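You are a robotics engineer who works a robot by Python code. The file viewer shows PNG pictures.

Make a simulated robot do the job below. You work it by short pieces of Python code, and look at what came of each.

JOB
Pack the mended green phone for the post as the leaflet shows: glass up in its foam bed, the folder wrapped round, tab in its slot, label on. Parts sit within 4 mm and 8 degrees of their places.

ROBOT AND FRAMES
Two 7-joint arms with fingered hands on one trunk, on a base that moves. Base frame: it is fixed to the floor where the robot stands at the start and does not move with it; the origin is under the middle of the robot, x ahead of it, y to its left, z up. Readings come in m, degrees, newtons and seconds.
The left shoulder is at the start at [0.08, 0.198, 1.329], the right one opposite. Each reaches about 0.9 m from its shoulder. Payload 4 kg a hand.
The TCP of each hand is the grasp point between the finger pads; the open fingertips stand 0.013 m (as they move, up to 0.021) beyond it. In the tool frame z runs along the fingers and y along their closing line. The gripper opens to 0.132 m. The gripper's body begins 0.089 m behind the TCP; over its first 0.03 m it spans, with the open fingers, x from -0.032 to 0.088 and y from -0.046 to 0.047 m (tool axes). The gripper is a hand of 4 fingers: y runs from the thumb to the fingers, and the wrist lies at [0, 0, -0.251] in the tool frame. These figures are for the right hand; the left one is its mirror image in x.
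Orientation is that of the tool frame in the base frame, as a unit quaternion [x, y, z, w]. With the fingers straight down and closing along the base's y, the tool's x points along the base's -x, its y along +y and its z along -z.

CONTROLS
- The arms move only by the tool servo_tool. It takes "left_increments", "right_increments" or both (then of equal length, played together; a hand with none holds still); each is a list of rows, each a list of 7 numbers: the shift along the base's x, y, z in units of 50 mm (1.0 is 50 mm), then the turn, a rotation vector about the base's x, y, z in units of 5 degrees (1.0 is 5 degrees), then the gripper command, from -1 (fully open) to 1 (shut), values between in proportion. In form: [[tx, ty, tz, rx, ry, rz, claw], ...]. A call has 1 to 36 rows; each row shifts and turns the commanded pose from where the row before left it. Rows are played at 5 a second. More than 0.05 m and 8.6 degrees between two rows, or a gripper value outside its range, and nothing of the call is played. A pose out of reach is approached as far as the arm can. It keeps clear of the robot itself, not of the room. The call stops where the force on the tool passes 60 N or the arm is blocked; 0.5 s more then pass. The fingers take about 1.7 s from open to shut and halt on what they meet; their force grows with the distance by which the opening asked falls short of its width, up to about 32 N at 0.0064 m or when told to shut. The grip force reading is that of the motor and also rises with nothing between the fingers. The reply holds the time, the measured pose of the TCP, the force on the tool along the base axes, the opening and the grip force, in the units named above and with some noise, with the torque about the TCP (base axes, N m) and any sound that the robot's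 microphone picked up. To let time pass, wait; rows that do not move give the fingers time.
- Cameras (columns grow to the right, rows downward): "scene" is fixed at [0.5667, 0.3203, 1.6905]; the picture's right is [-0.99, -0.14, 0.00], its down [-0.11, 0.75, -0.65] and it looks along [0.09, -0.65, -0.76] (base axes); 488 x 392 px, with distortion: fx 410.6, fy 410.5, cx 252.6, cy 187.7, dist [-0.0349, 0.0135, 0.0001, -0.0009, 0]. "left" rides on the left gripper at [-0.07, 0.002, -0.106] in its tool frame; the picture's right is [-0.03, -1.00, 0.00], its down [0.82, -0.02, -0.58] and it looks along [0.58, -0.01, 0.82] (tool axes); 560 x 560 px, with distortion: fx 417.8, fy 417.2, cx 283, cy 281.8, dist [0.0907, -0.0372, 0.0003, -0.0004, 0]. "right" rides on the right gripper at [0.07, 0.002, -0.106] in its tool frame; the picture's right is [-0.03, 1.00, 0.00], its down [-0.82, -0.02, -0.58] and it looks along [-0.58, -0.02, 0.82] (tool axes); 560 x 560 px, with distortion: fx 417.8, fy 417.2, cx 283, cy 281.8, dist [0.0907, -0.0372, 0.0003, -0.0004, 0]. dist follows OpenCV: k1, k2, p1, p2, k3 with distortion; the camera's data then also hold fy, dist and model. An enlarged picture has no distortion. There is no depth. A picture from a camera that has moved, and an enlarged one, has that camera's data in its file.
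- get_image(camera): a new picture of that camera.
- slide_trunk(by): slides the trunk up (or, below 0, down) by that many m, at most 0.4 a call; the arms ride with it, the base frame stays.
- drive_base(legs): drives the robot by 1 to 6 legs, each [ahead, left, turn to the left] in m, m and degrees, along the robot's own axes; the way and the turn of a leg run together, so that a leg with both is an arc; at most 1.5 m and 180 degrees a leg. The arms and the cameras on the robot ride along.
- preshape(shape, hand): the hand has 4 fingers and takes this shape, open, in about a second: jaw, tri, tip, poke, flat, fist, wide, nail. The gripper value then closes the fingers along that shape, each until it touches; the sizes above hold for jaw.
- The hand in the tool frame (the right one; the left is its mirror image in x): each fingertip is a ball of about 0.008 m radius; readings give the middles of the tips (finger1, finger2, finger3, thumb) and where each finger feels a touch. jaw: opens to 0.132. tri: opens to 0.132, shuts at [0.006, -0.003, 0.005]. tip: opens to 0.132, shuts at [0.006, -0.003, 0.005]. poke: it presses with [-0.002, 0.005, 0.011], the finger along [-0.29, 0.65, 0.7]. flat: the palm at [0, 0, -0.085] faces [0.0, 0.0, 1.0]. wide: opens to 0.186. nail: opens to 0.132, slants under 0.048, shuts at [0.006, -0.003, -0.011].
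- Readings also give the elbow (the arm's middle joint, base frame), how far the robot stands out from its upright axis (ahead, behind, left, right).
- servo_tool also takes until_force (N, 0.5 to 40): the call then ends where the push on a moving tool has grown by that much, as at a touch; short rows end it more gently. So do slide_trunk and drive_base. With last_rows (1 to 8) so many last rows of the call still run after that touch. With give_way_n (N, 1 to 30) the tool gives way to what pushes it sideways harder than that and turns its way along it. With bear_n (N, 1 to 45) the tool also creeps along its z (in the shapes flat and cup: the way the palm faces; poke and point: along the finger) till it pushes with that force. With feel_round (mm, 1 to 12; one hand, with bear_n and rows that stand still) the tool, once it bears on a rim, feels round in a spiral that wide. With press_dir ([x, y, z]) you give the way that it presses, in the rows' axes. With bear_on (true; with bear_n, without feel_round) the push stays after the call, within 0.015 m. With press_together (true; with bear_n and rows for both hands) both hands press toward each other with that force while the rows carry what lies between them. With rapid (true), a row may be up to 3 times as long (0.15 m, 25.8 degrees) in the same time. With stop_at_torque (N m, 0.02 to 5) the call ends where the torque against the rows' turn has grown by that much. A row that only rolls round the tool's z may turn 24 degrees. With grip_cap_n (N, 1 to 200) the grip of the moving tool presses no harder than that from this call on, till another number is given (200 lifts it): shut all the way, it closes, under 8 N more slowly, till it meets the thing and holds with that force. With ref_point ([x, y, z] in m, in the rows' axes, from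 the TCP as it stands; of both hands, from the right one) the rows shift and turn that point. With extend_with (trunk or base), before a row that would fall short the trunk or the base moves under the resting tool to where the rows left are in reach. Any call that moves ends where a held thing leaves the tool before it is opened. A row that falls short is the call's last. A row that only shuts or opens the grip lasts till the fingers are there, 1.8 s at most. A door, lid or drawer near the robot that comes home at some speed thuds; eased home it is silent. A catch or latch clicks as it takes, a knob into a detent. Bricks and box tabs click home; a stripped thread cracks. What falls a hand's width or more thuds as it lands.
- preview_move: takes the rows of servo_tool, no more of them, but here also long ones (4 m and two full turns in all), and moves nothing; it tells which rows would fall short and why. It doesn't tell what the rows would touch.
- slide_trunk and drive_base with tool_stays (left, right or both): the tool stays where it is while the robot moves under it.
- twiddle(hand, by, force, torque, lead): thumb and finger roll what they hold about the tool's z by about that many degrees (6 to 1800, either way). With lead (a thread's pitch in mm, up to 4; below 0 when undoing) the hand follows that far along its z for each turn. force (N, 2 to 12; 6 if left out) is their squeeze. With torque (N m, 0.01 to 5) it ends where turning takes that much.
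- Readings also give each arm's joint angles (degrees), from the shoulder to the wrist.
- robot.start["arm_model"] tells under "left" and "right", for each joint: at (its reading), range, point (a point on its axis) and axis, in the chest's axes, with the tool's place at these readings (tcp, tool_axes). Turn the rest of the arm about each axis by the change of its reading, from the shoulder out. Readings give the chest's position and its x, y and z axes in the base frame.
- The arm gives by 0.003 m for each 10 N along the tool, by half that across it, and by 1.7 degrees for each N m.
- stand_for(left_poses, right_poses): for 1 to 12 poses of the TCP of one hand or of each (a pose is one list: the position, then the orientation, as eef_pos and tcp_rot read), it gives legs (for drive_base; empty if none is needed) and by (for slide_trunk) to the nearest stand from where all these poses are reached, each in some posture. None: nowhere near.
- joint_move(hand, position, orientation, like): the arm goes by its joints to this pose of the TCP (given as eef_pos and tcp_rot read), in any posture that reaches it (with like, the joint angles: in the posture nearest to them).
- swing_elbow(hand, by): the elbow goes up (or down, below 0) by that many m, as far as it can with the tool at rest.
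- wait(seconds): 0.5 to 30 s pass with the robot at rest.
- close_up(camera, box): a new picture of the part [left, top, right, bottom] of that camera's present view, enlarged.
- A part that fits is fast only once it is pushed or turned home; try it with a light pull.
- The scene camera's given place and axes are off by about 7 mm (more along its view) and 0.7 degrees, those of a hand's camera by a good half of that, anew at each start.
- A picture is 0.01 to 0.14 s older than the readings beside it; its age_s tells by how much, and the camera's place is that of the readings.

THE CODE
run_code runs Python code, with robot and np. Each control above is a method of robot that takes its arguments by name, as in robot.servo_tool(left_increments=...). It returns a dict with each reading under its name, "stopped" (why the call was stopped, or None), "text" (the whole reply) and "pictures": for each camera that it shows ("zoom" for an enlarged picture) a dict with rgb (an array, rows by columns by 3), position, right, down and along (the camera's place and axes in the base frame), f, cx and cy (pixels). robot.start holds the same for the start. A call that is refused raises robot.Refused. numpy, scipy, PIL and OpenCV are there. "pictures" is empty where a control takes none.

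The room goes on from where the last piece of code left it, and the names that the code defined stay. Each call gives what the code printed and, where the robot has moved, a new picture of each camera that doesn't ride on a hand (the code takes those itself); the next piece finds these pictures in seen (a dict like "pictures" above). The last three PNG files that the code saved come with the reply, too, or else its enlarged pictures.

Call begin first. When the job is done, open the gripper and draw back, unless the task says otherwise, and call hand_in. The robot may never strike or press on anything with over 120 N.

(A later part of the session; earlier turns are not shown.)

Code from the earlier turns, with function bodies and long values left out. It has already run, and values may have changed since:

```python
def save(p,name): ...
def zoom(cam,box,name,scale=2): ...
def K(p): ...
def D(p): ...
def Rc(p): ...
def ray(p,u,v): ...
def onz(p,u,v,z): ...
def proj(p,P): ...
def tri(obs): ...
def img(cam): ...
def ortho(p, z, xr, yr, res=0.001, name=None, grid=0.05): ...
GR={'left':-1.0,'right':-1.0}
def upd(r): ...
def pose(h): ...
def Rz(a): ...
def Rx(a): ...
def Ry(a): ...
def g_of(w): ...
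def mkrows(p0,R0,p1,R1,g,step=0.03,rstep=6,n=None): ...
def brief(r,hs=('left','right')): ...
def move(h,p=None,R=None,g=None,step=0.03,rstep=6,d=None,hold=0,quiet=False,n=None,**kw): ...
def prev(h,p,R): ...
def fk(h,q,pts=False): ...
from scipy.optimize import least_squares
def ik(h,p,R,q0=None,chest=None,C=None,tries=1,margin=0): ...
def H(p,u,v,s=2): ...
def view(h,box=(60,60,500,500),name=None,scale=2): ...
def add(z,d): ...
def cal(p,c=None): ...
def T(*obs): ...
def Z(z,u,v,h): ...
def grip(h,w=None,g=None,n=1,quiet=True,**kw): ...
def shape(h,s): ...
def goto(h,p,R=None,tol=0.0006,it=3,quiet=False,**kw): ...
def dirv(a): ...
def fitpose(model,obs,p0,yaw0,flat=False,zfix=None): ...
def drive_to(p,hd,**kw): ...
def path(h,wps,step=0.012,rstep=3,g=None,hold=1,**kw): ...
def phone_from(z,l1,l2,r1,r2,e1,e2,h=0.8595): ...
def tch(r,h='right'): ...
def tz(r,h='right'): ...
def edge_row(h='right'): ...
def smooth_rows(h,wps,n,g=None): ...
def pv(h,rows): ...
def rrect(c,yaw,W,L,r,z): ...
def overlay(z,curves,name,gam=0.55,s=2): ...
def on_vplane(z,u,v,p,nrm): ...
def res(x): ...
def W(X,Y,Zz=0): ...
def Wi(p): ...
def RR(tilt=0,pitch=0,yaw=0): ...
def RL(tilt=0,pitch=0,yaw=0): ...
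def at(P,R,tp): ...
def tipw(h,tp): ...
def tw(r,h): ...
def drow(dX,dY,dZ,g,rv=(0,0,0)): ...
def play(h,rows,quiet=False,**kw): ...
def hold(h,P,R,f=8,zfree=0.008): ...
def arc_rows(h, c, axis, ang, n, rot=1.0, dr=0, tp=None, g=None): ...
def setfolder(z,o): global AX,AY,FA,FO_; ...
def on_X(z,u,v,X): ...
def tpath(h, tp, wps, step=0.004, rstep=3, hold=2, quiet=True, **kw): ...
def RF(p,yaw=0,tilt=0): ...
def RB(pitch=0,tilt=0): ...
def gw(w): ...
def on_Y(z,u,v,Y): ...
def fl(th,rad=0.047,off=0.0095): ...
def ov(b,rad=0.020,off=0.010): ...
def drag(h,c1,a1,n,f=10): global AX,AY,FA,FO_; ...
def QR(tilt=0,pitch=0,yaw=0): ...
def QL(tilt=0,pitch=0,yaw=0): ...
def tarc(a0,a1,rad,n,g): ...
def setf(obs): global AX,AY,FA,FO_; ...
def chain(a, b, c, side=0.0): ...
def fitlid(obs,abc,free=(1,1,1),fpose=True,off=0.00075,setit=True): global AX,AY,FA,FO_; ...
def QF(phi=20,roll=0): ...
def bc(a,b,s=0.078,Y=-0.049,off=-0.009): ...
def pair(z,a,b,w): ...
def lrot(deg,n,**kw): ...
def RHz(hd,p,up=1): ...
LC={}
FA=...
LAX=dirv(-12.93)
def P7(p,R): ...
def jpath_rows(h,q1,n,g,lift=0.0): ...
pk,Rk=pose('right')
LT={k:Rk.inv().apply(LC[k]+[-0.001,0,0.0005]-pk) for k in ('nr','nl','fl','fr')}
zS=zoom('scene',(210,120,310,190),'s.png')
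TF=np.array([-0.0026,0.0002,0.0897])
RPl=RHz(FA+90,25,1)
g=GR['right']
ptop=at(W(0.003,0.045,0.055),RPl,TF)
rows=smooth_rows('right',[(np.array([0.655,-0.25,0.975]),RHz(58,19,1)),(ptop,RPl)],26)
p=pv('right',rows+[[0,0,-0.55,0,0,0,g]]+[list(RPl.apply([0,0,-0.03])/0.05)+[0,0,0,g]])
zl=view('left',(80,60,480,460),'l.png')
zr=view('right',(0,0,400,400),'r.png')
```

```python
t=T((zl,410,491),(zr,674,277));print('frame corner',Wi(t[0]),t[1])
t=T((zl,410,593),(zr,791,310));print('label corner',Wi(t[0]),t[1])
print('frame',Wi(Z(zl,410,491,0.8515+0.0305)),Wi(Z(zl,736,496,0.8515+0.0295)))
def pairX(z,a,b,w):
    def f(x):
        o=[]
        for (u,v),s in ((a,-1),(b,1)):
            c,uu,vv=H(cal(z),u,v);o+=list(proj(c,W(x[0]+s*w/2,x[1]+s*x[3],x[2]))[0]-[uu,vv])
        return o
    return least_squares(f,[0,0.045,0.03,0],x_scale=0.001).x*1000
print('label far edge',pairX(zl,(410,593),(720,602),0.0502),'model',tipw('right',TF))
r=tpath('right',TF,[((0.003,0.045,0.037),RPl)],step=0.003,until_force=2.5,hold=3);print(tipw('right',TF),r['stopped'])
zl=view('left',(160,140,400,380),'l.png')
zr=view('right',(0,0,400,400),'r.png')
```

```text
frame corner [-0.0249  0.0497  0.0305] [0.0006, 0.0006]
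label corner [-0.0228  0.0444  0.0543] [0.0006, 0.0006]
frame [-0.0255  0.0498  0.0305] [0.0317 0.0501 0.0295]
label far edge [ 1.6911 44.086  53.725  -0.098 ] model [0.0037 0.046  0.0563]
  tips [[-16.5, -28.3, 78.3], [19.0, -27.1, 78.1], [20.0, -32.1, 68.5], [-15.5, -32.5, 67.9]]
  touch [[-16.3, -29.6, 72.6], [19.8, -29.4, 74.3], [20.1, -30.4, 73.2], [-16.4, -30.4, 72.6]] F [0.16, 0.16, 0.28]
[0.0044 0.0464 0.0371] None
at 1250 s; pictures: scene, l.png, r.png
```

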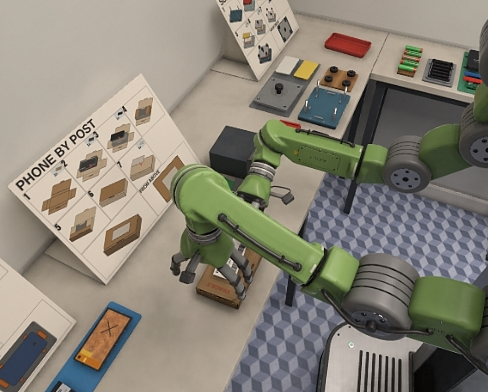

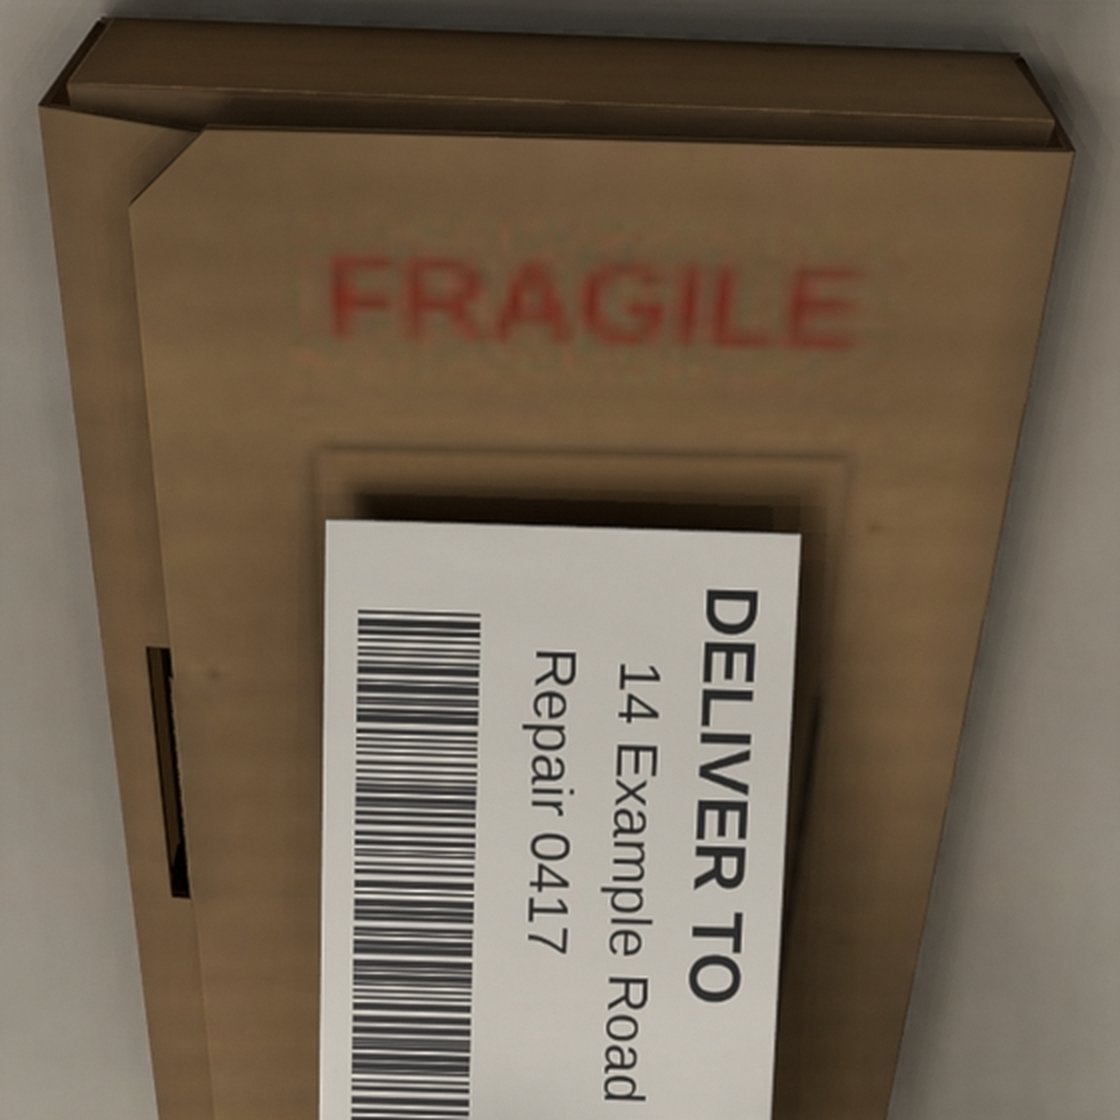

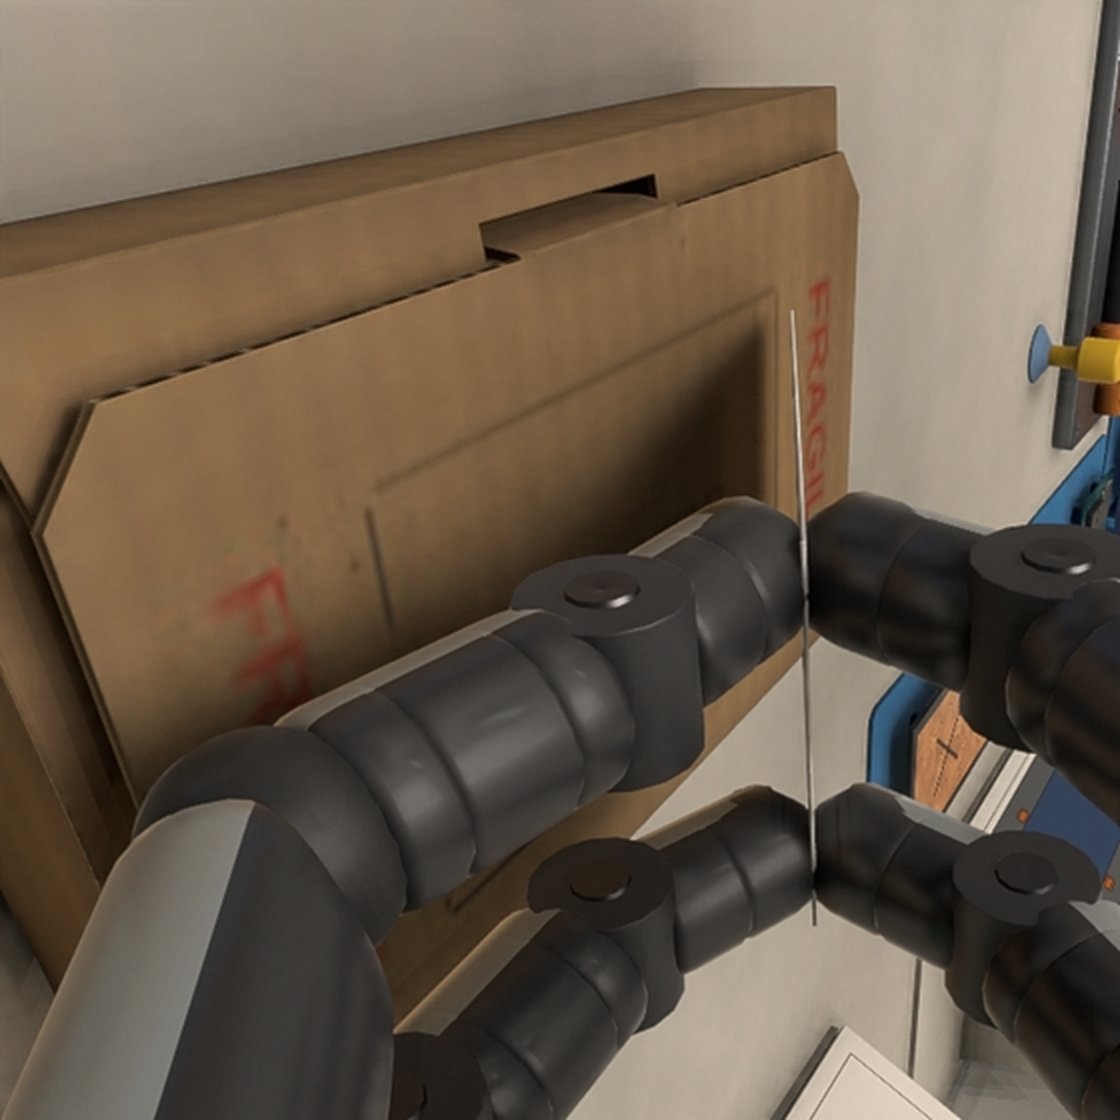

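```python
t=T((zl,316,447),(zr,772,292));fc=Wi(t[0]);print('frame corner',fc,t[1])
t=T((zl,327,520),(zr,793,311));lc=Wi(t[0]);print('label corner',lc,t[1])
f1=Wi(Z(zl,316,447,0.8515+fc[2]));f2=Wi(Z(zl,850,457,0.8515+fc[2]-0.001))
l1=Wi(Z(zl,327,520,0.8515+lc[2]));l2=Wi(Z(zl,801,534,0.8515+lc[2]))
print(f1,f2,l1,l2)
dX=(f1[0]+f2[0])/2-(l1[0]+l2[0])/2;dY=(f1[1]+f2[1])/2-0.0033-(l1[1]+l2[1])/2;dZ=fc[2]+0.0012-lc[2]
print(dX,dY,dZ)
cur=tipw('right',TF);print(cur)
g=GR['right']
r=play('right',[drow(dX/4,dY/4,dZ/4,g)]*4+[[0]*6+[g]]*4,quiet=True);print(tipw('right',TF),r['right_mean force'])
zl=view('left',(200,180,360,340),'l.png')
zr=view('right',(200,40,360,200),'r.png')
```

```text
frame corner [-0.025   0.0494  0.0295] [0.0004, 0.0004]
label corner [-0.0236  0.0441  0.0356] [0.0002, 0.0002]
[-0.0253  0.0495  0.0295] [0.0318 0.0495 0.0285] [-0.0238  0.0442  0.0356] [0.0263 0.044  0.0356]
0.001942395930600185 0.002081016446699474 -0.00491604735448279
[0.0044 0.0464 0.037 ]
[0.0044 0.0467 0.0304] [0.08, 0.04, -0.03]
at 1252 s; pictures: scene, l.png, r.png
```

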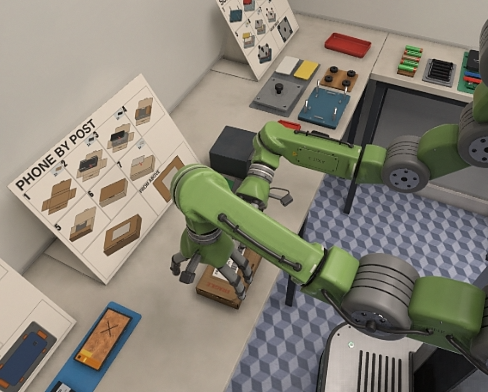

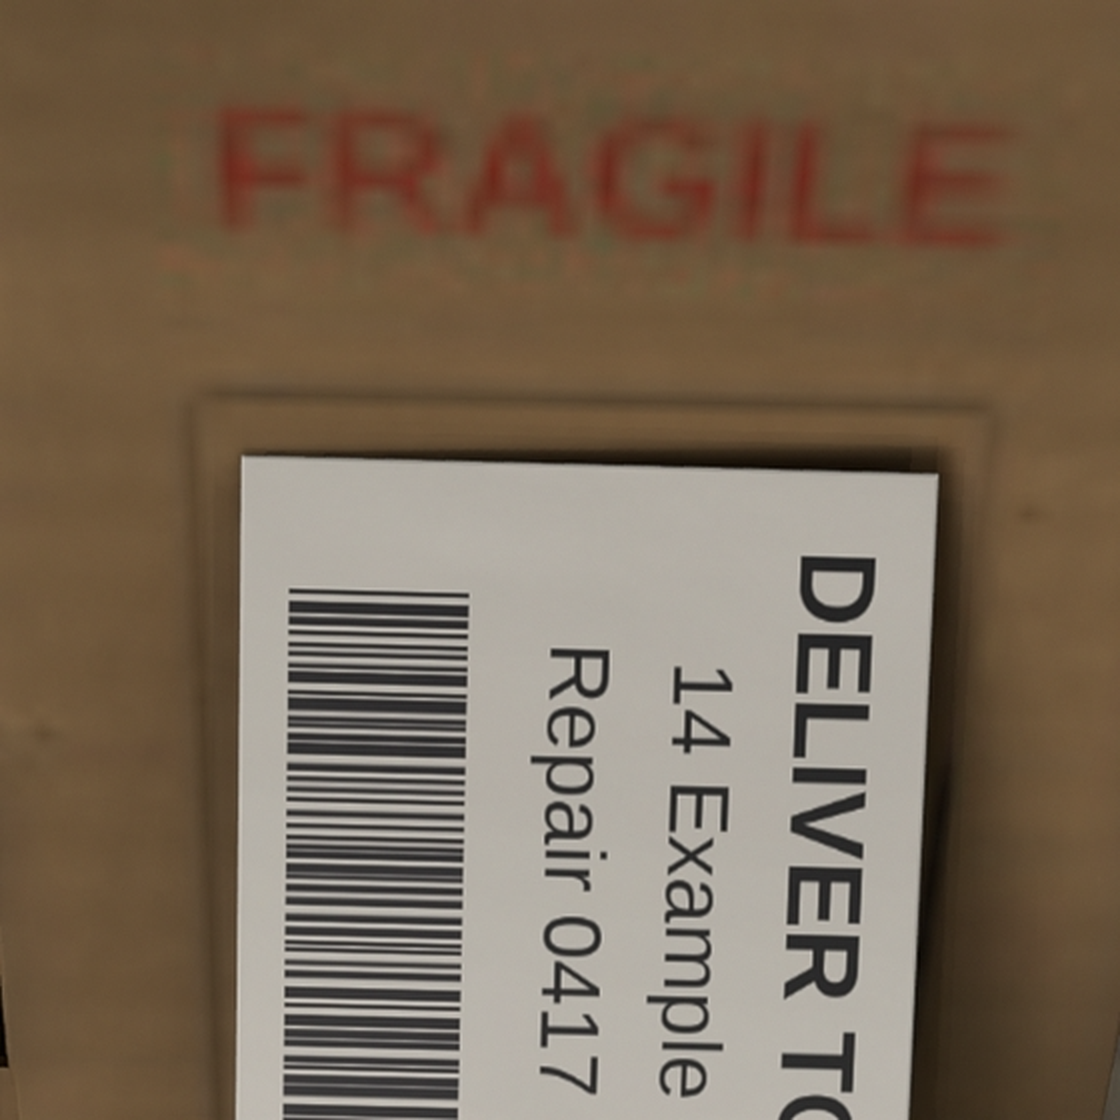

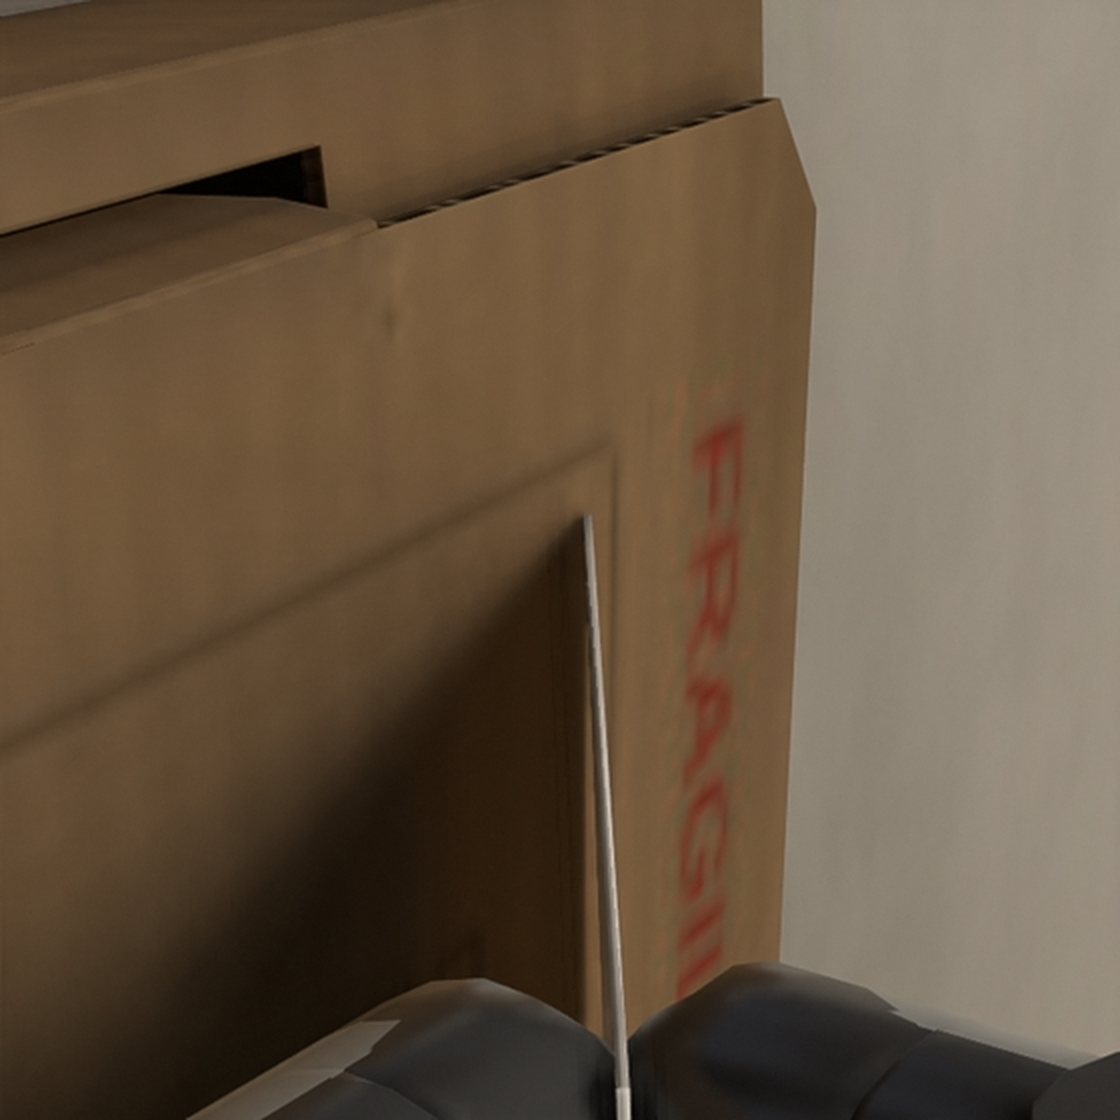

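```python
t=T((zl,196,393),(zr,612,442));fc=Wi(t[0]);print('frame corner',fc,t[1])
t=T((zl,242,456),(zr,587,517));lc=Wi(t[0]);print('label corner',lc,t[1])
f1=Wi(Z(zl,196,393,0.8515+fc[2]));f2=Wi(Z(zl,992,408,0.8515+fc[2]-0.001))
l1=Wi(Z(zl,242,456,0.8515+lc[2]));l2=Wi(Z(zl,939,475,0.8515+lc[2]))
dX=(f1[0]+f2[0])/2-(l1[0]+l2[0])/2;dY=(f1[1]+f2[1])/2-0.0033-(l1[1]+l2[1])/2;dZ=fc[2]+0.0003-lc[2]
print(f1,f2,l1,l2,dX,dY,dZ)
g=GR['right']
r=play('right',[drow(dX/2,dY/2,dZ/2,g)]*2+[[0]*6+[g]]*4,quiet=True);print(tipw('right',TF),r['right_mean force'])
RN=QL(0,8);print(RN.as_matrix(),Rz(-FA).apply(RN.apply([0,0,1])))
TN=np.array([0.018,0,0.005]);print(Rz(-FA).apply(RN.apply(TN)),Rz(-FA).apply(RN.apply([-0.018,0,0.005])))
zl=view('left',(200,180,360,340),'l.png')
```

```text
frame corner [-0.0252  0.0498  0.0302] [0.0, 0.0]
label corner [-0.0219  0.0449  0.0306] [0.0002, 0.0002]
[-0.0252  0.0498  0.0302] [0.0315 0.0498 0.0292] [-0.0221  0.045   0.0306] [0.0281 0.045  0.0306] 0.00015270909435413128 0.001535205156892483 -0.00010266673902855489
[0.0048 0.0494 0.0302] [0.3, -0.45, 0.04]
[[-0.2346 -0.9715  0.033 ]
 [-0.9621  0.2369  0.1352]
 [-0.1392  0.     -0.9903]] [-0.      0.1392 -0.9903]
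[ 0.     -0.0171 -0.0075] [-0.      0.0185 -0.0024]
at 1254 s; pictures: scene, l.png
```

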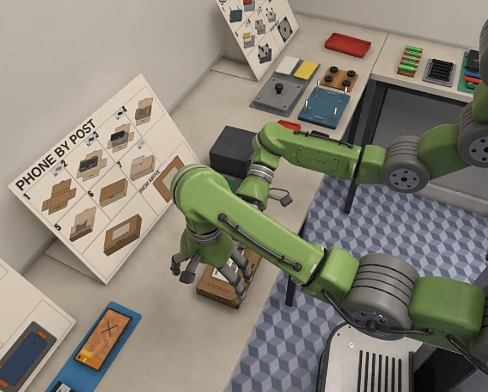

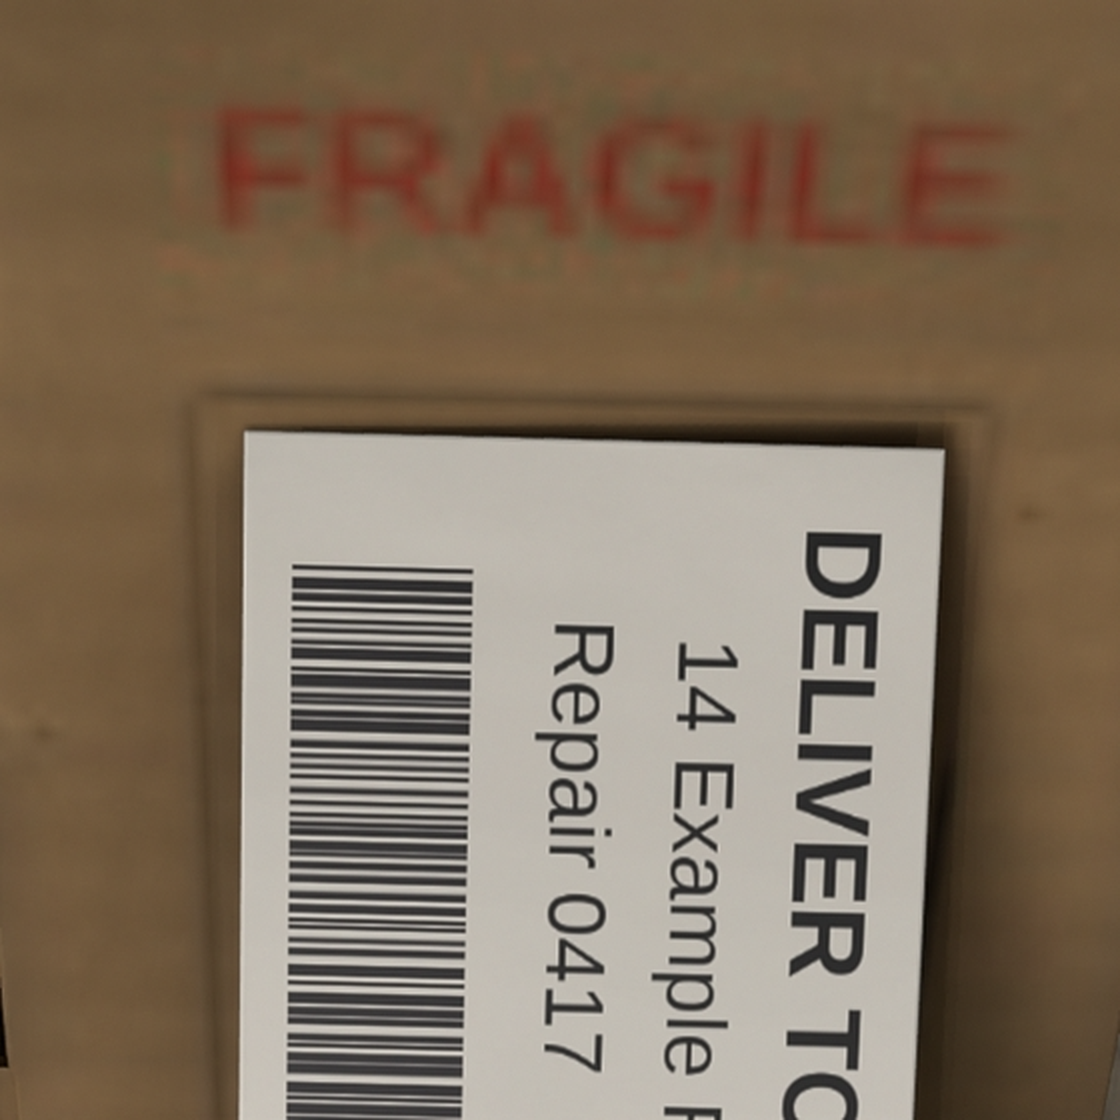

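```python
r=grip('left',0.02,n=2)
r=tpath('left',TN,[((0.003,0.043,0.07),RN),((0.003,0.0412,0.053),RN)],step=0.008,until_force=2)
r=goto('left',at(W(0.003,0.0412,0.051),RN,TN),RN,quiet=True);tw(r,'left')
r=move('left',d=[0,0,-0.012],step=0.001,until_force=1.2,quiet=True);tw(r,'left');print(r['stopped'])
r=play('left',[[0]*6+[GR['left']]]*6,bear_n=2.5,bear_on=True,press_dir=[0,0,-1],quiet=True);tw(r,'left');tw(r,'right');print([l for l in r['text'].split('\n') if 'heard' in l])
zl=view('left',(100,120,460,480),'l.png')
zr=view('right',(160,40,460,340),'r.png')
```

```text
tips [[-14.2, 75.9, 56.6], [-14.5, 41.3, 52.3], [20.2, 40.7, 52.8], [20.3, 75.9, 57.6]]
  touch [None, None, None, None] F [-0.56, -0.19, -0.47]
  tips [[-15.2, 77.5, 55.1], [-15.5, 42.8, 51.0], [19.2, 42.3, 51.7], [19.3, 77.6, 56.4]]
  touch [None, None, None, None] F [0.5, -0.5, -0.7]
t=1265.1 stop=stopped in row 9 (left hand): the force on the tool changed by as much as was asked; the commanded pose now lies on the row's line, as far along as the tool got
 left p=[ 0.698  -0.0906  0.9038] q=[-0.617  0.784  0.04   0.054] F=[-0.2, -0.6, -0.4] M=[-0.02, 0.01, 0.02] w=0.0207 gf=0.1
  # left_touch: [-, -, [0.0231, -0.0173, 0.0138], -] | right_touch: [[0.0183, 0.0004, 0.0043], [-0.0177, 0.0005, 0.0049], [-0.0179, 0.0002, 0.0051], [0.0173, 0.0001, 0.0052]] | left joints allow a turn about the tool's z of: [150.0, -220.0] | heard: click, click | stopped in row 9 (left hand): the force on the tool changed by as much as was asked; the commanded pose now lies on the row's line, as far along as the tool got
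  tips [[-15.0, 76.2, 48.7], [-17.0, 41.2, 44.0], [19.5, 41.0, 45.3], [19.5, 76.3, 50.0]]
  touch [None, None, [18.8, 37.3, 35.6], None] F [-0.2, -0.6, -0.4]
stopped in row 9 (left hand): the force on the tool changed by as much as was asked; the commanded pose now lies on the row's line, as far along as the tool got
  tips [[-15.5, 75.5, 47.8], [-16.8, 41.0, 43.8], [19.4, 40.9, 43.1], [19.0, 75.6, 49.1]]
  touch [None, [-16.3, 36.2, 33.2], [18.0, 37.0, 33.7], None] F [-0.36, 0.54, 1.26]
  tips [[-15.9, -24.2, 72.5], [19.8, -24.8, 71.4], [19.9, -30.2, 62.6], [-15.6, -28.7, 61.2]]
  touch [[-15.2, -27.5, 66.9], [20.1, -26.7, 66.0], [20.3, -27.0, 65.4], [-16.0, -27.3, 66.4]] F [0.05, -0.14, -0.29]
['heard: click']
at 1267 s; pictures: scene, l.png, r.png
```

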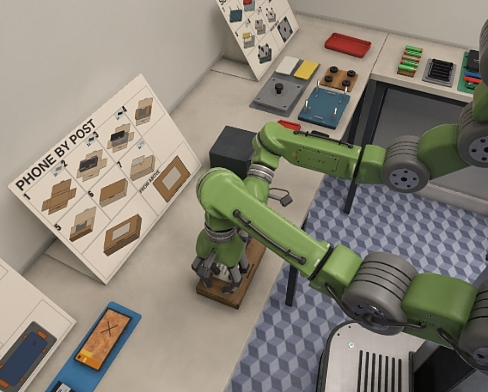

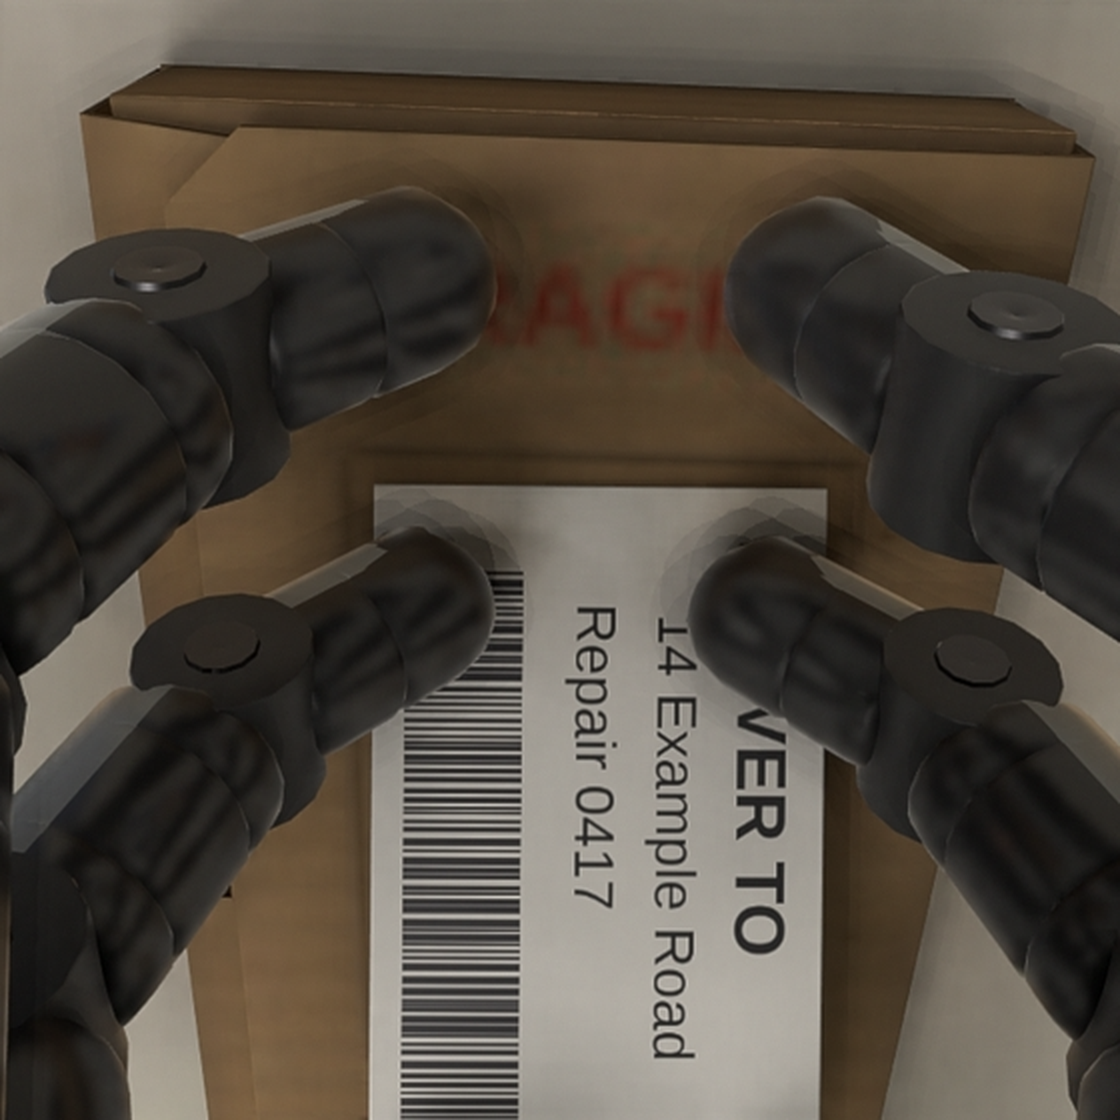

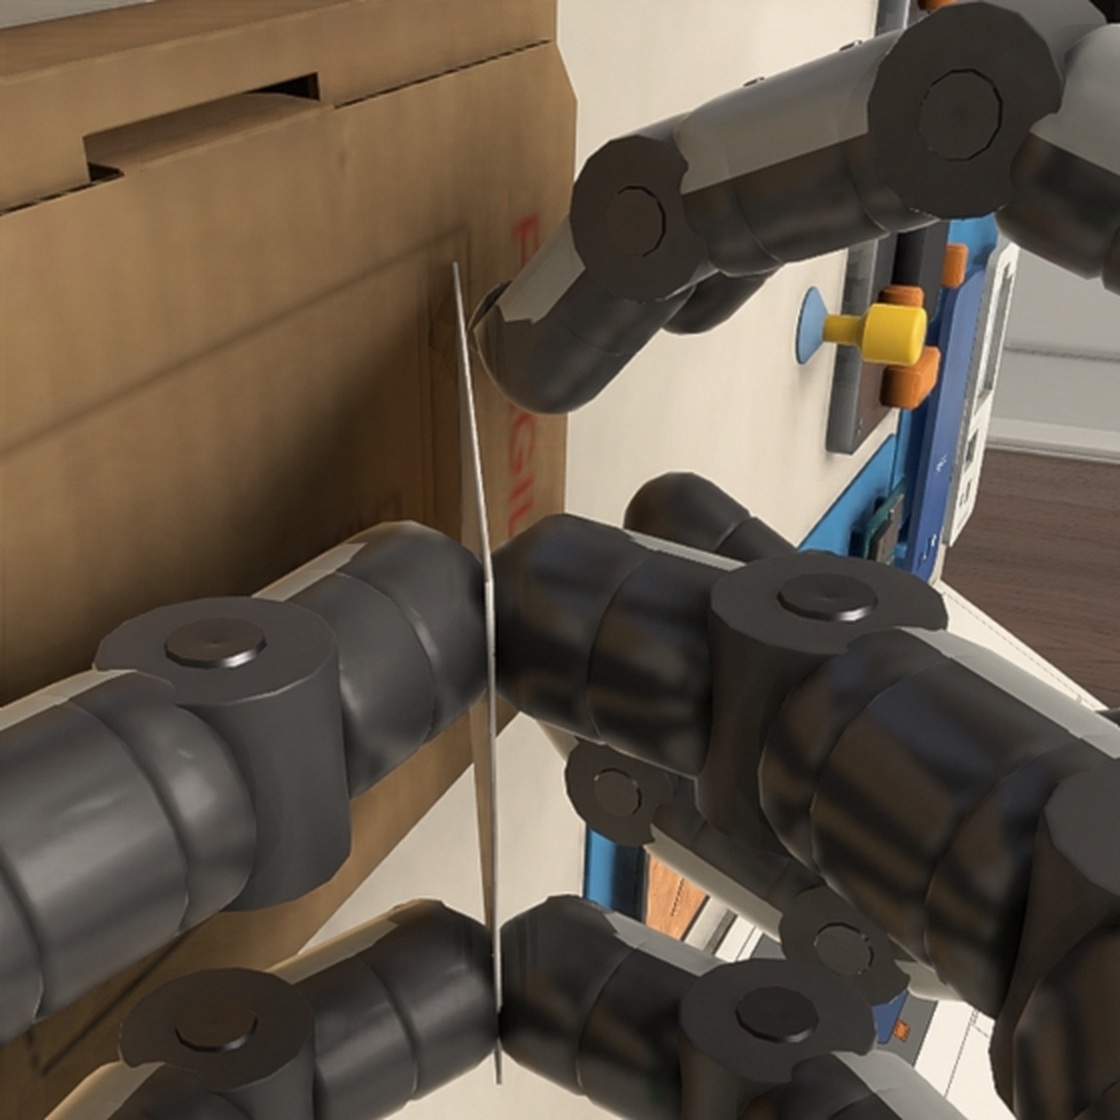

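```python
rows=[[0]*6+[g_of(w)] for w in (0.002,0.004,0.006,0.008,0.008)]
r=play('right',rows,quiet=True);tw(r,'right');tw(r,'left')
g=GR['right']
r=play('right',[drow(0,-0.001,-0.0001,g)]*12+[[0]*6+[g]]*2,quiet=True);tw(r,'right');tw(r,'left');print([l for l in r['text'].split('\n') if 'heard' in l])
zl0=view('left',(100,120,460,480),'l0.png')
r=play('right',[drow(0,-0.001,0,g)]*10+[drow(0,-0.002,0.001,g)]*5+[[0]*6+[g]]*4,quiet=True);tw(r,'right');tw(r,'left');print([l for l in r['text'].split('\n') if 'heard' in l])
zl=view('left',(100,160,460,520),'l.png')
zr=view('right',(60,40,460,440),'r.png')
```

```text
tips [[-15.5, -22.3, 76.2], [20.6, -22.6, 75.8], [20.7, -30.3, 57.1], [-15.9, -32.0, 57.2]]
  touch [None, None, [20.2, -28.1, 64.4], None] F [0.04, -0.16, -0.04]
  tips [[-15.1, 75.6, 46.2], [-16.4, 40.8, 42.3], [19.6, 40.4, 42.9], [19.4, 75.7, 47.5]]
  touch [None, [-15.4, 36.5, 32.8], [18.5, 36.1, 32.9], None] F [0.21, 0.71, 1.92]
  tips [[-13.4, -36.5, 76.7], [22.7, -36.8, 76.3], [22.4, -46.4, 58.4], [-13.7, -46.7, 57.4]]
  touch [None, None, None, None] F [-0.19, -0.36, -0.2]
  tips [[-15.9, 74.4, 45.8], [-17.3, 39.6, 41.9], [18.7, 39.2, 42.5], [18.6, 74.5, 47.1]]
  touch [None, [-16.0, 35.2, 32.2], None, None] F [-0.16, 0.51, 2.35]
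[]
  tips [[-15.1, -54.8, 81.9], [21.2, -55.2, 81.3], [21.1, -64.7, 59.8], [-15.0, -64.5, 59.3]]
  touch [None, None, None, None] F [-0.01, 0.13, 0.37]
  tips [[-15.6, 75.1, 42.2], [-15.9, 40.1, 37.7], [19.1, 39.9, 38.9], [18.9, 75.2, 43.4]]
  touch [None, [-15.6, 36.2, 27.8], None, None] F [-0.75, 0.07, 2.58]
['heard: click, click']
at 1278 s; pictures: scene, l0.png, l.png, r.png
```

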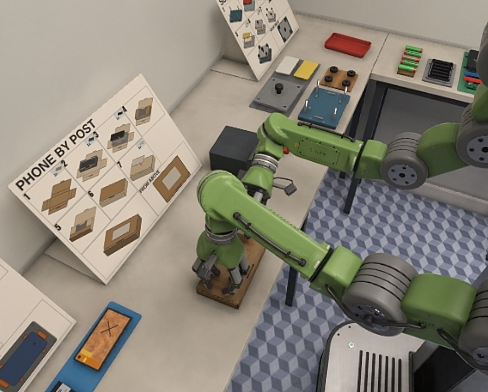

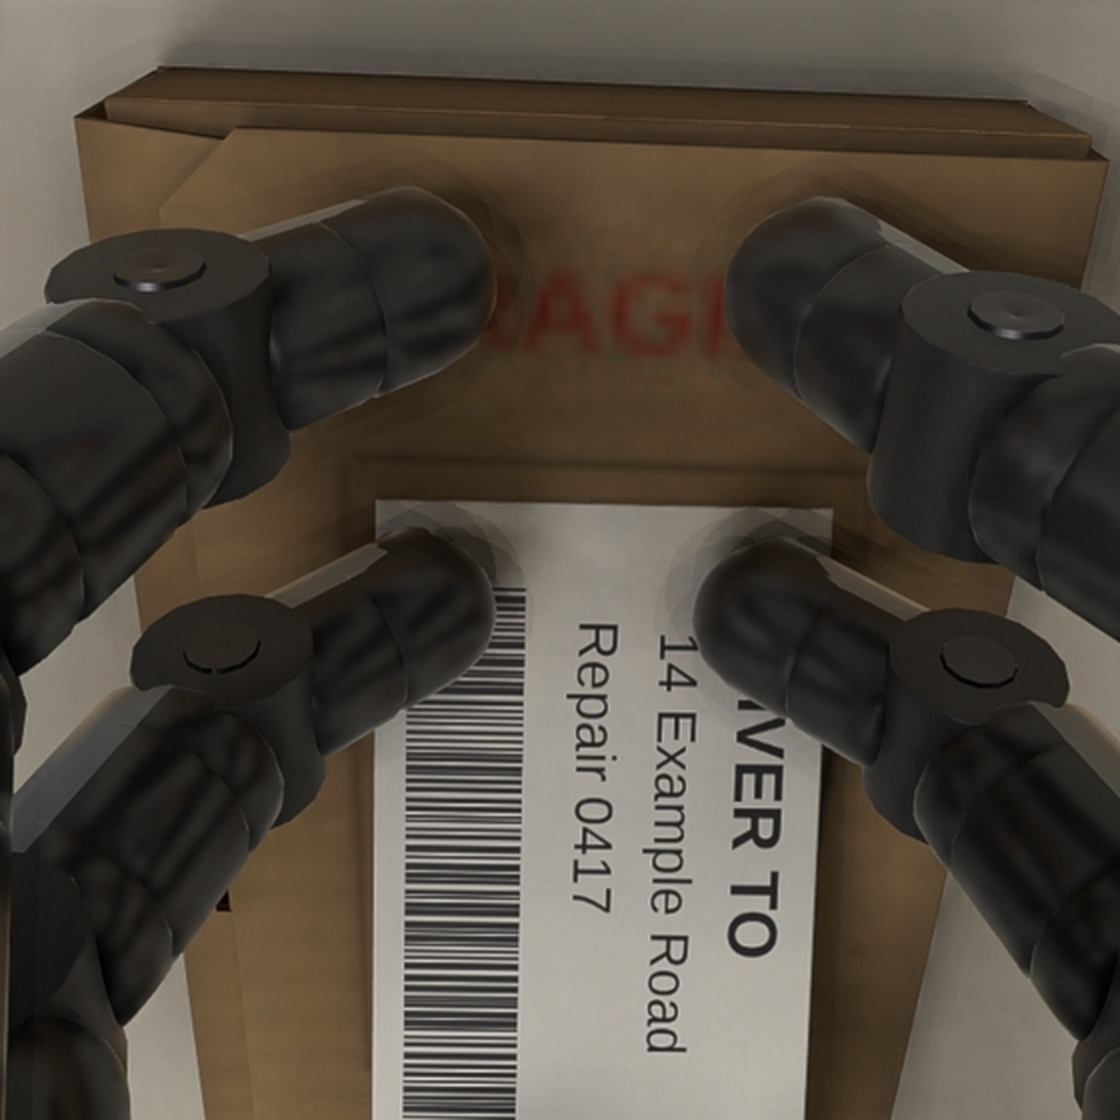

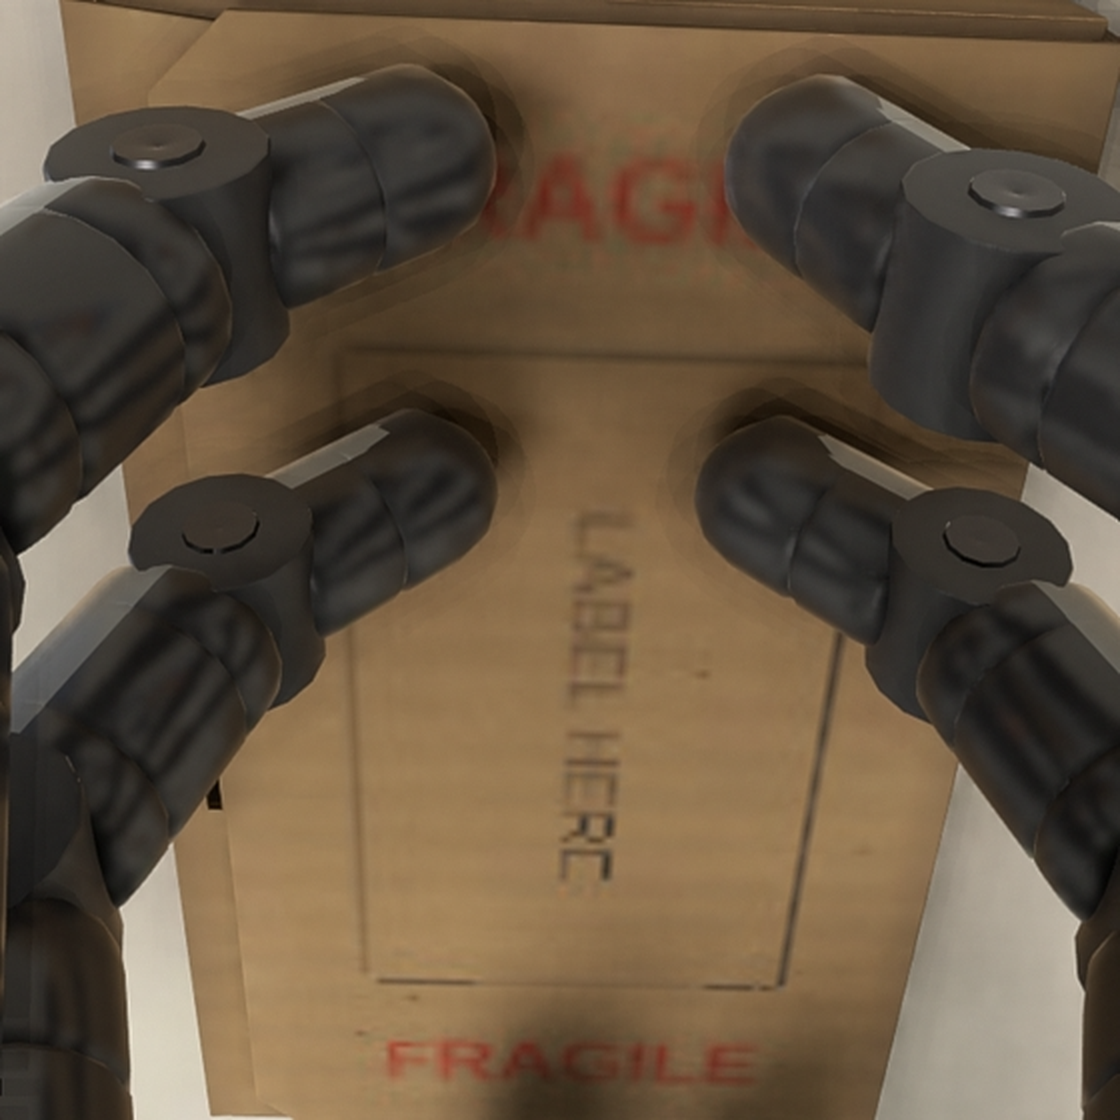

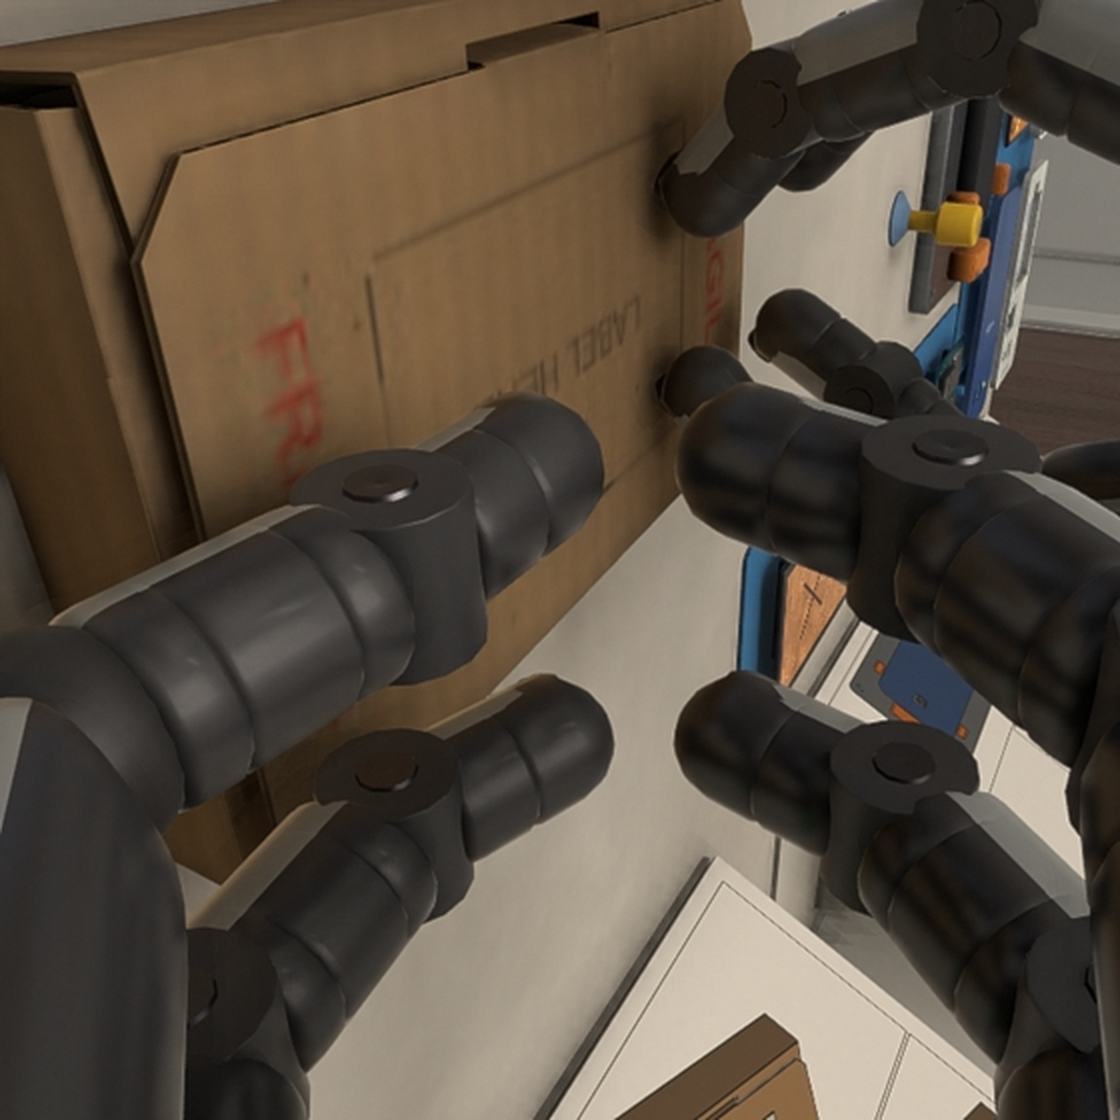

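```python
r=move('left',d=[0,0,0.012],step=0.002,quiet=True);print([l for l in r['text'].split('\n') if 'heard' in l])
zr=view('right',(0,0,400,400),'r.png')
r=move('left',W(0.003,0.085,0.115),QL(0),g=-1,hold=3,step=0.015)
zl=view('left',(0,0,560,560),'l.png')
zS=zoom('scene',(120,140,380,392),'s.png')
```

```text
['heard: click']
t=1282.1 stop=None
 left p=[ 0.7054 -0.0647  0.9656] q=[-0.617  0.787  0.001  0.002] F=[0.1, -0.1, 0.3] M=[0.0, -0.02, -0.02] w=0.1301 gf=0.0
  # left_mean force: [0.29, 0.2, -0.19] | right_mean force: [-0.18, -0.19, 0.09] | left joints allow a turn about the tool's z of: [130.0, -240.0]
at 1283 s; pictures: scene, r.png, l.png, s.png
```

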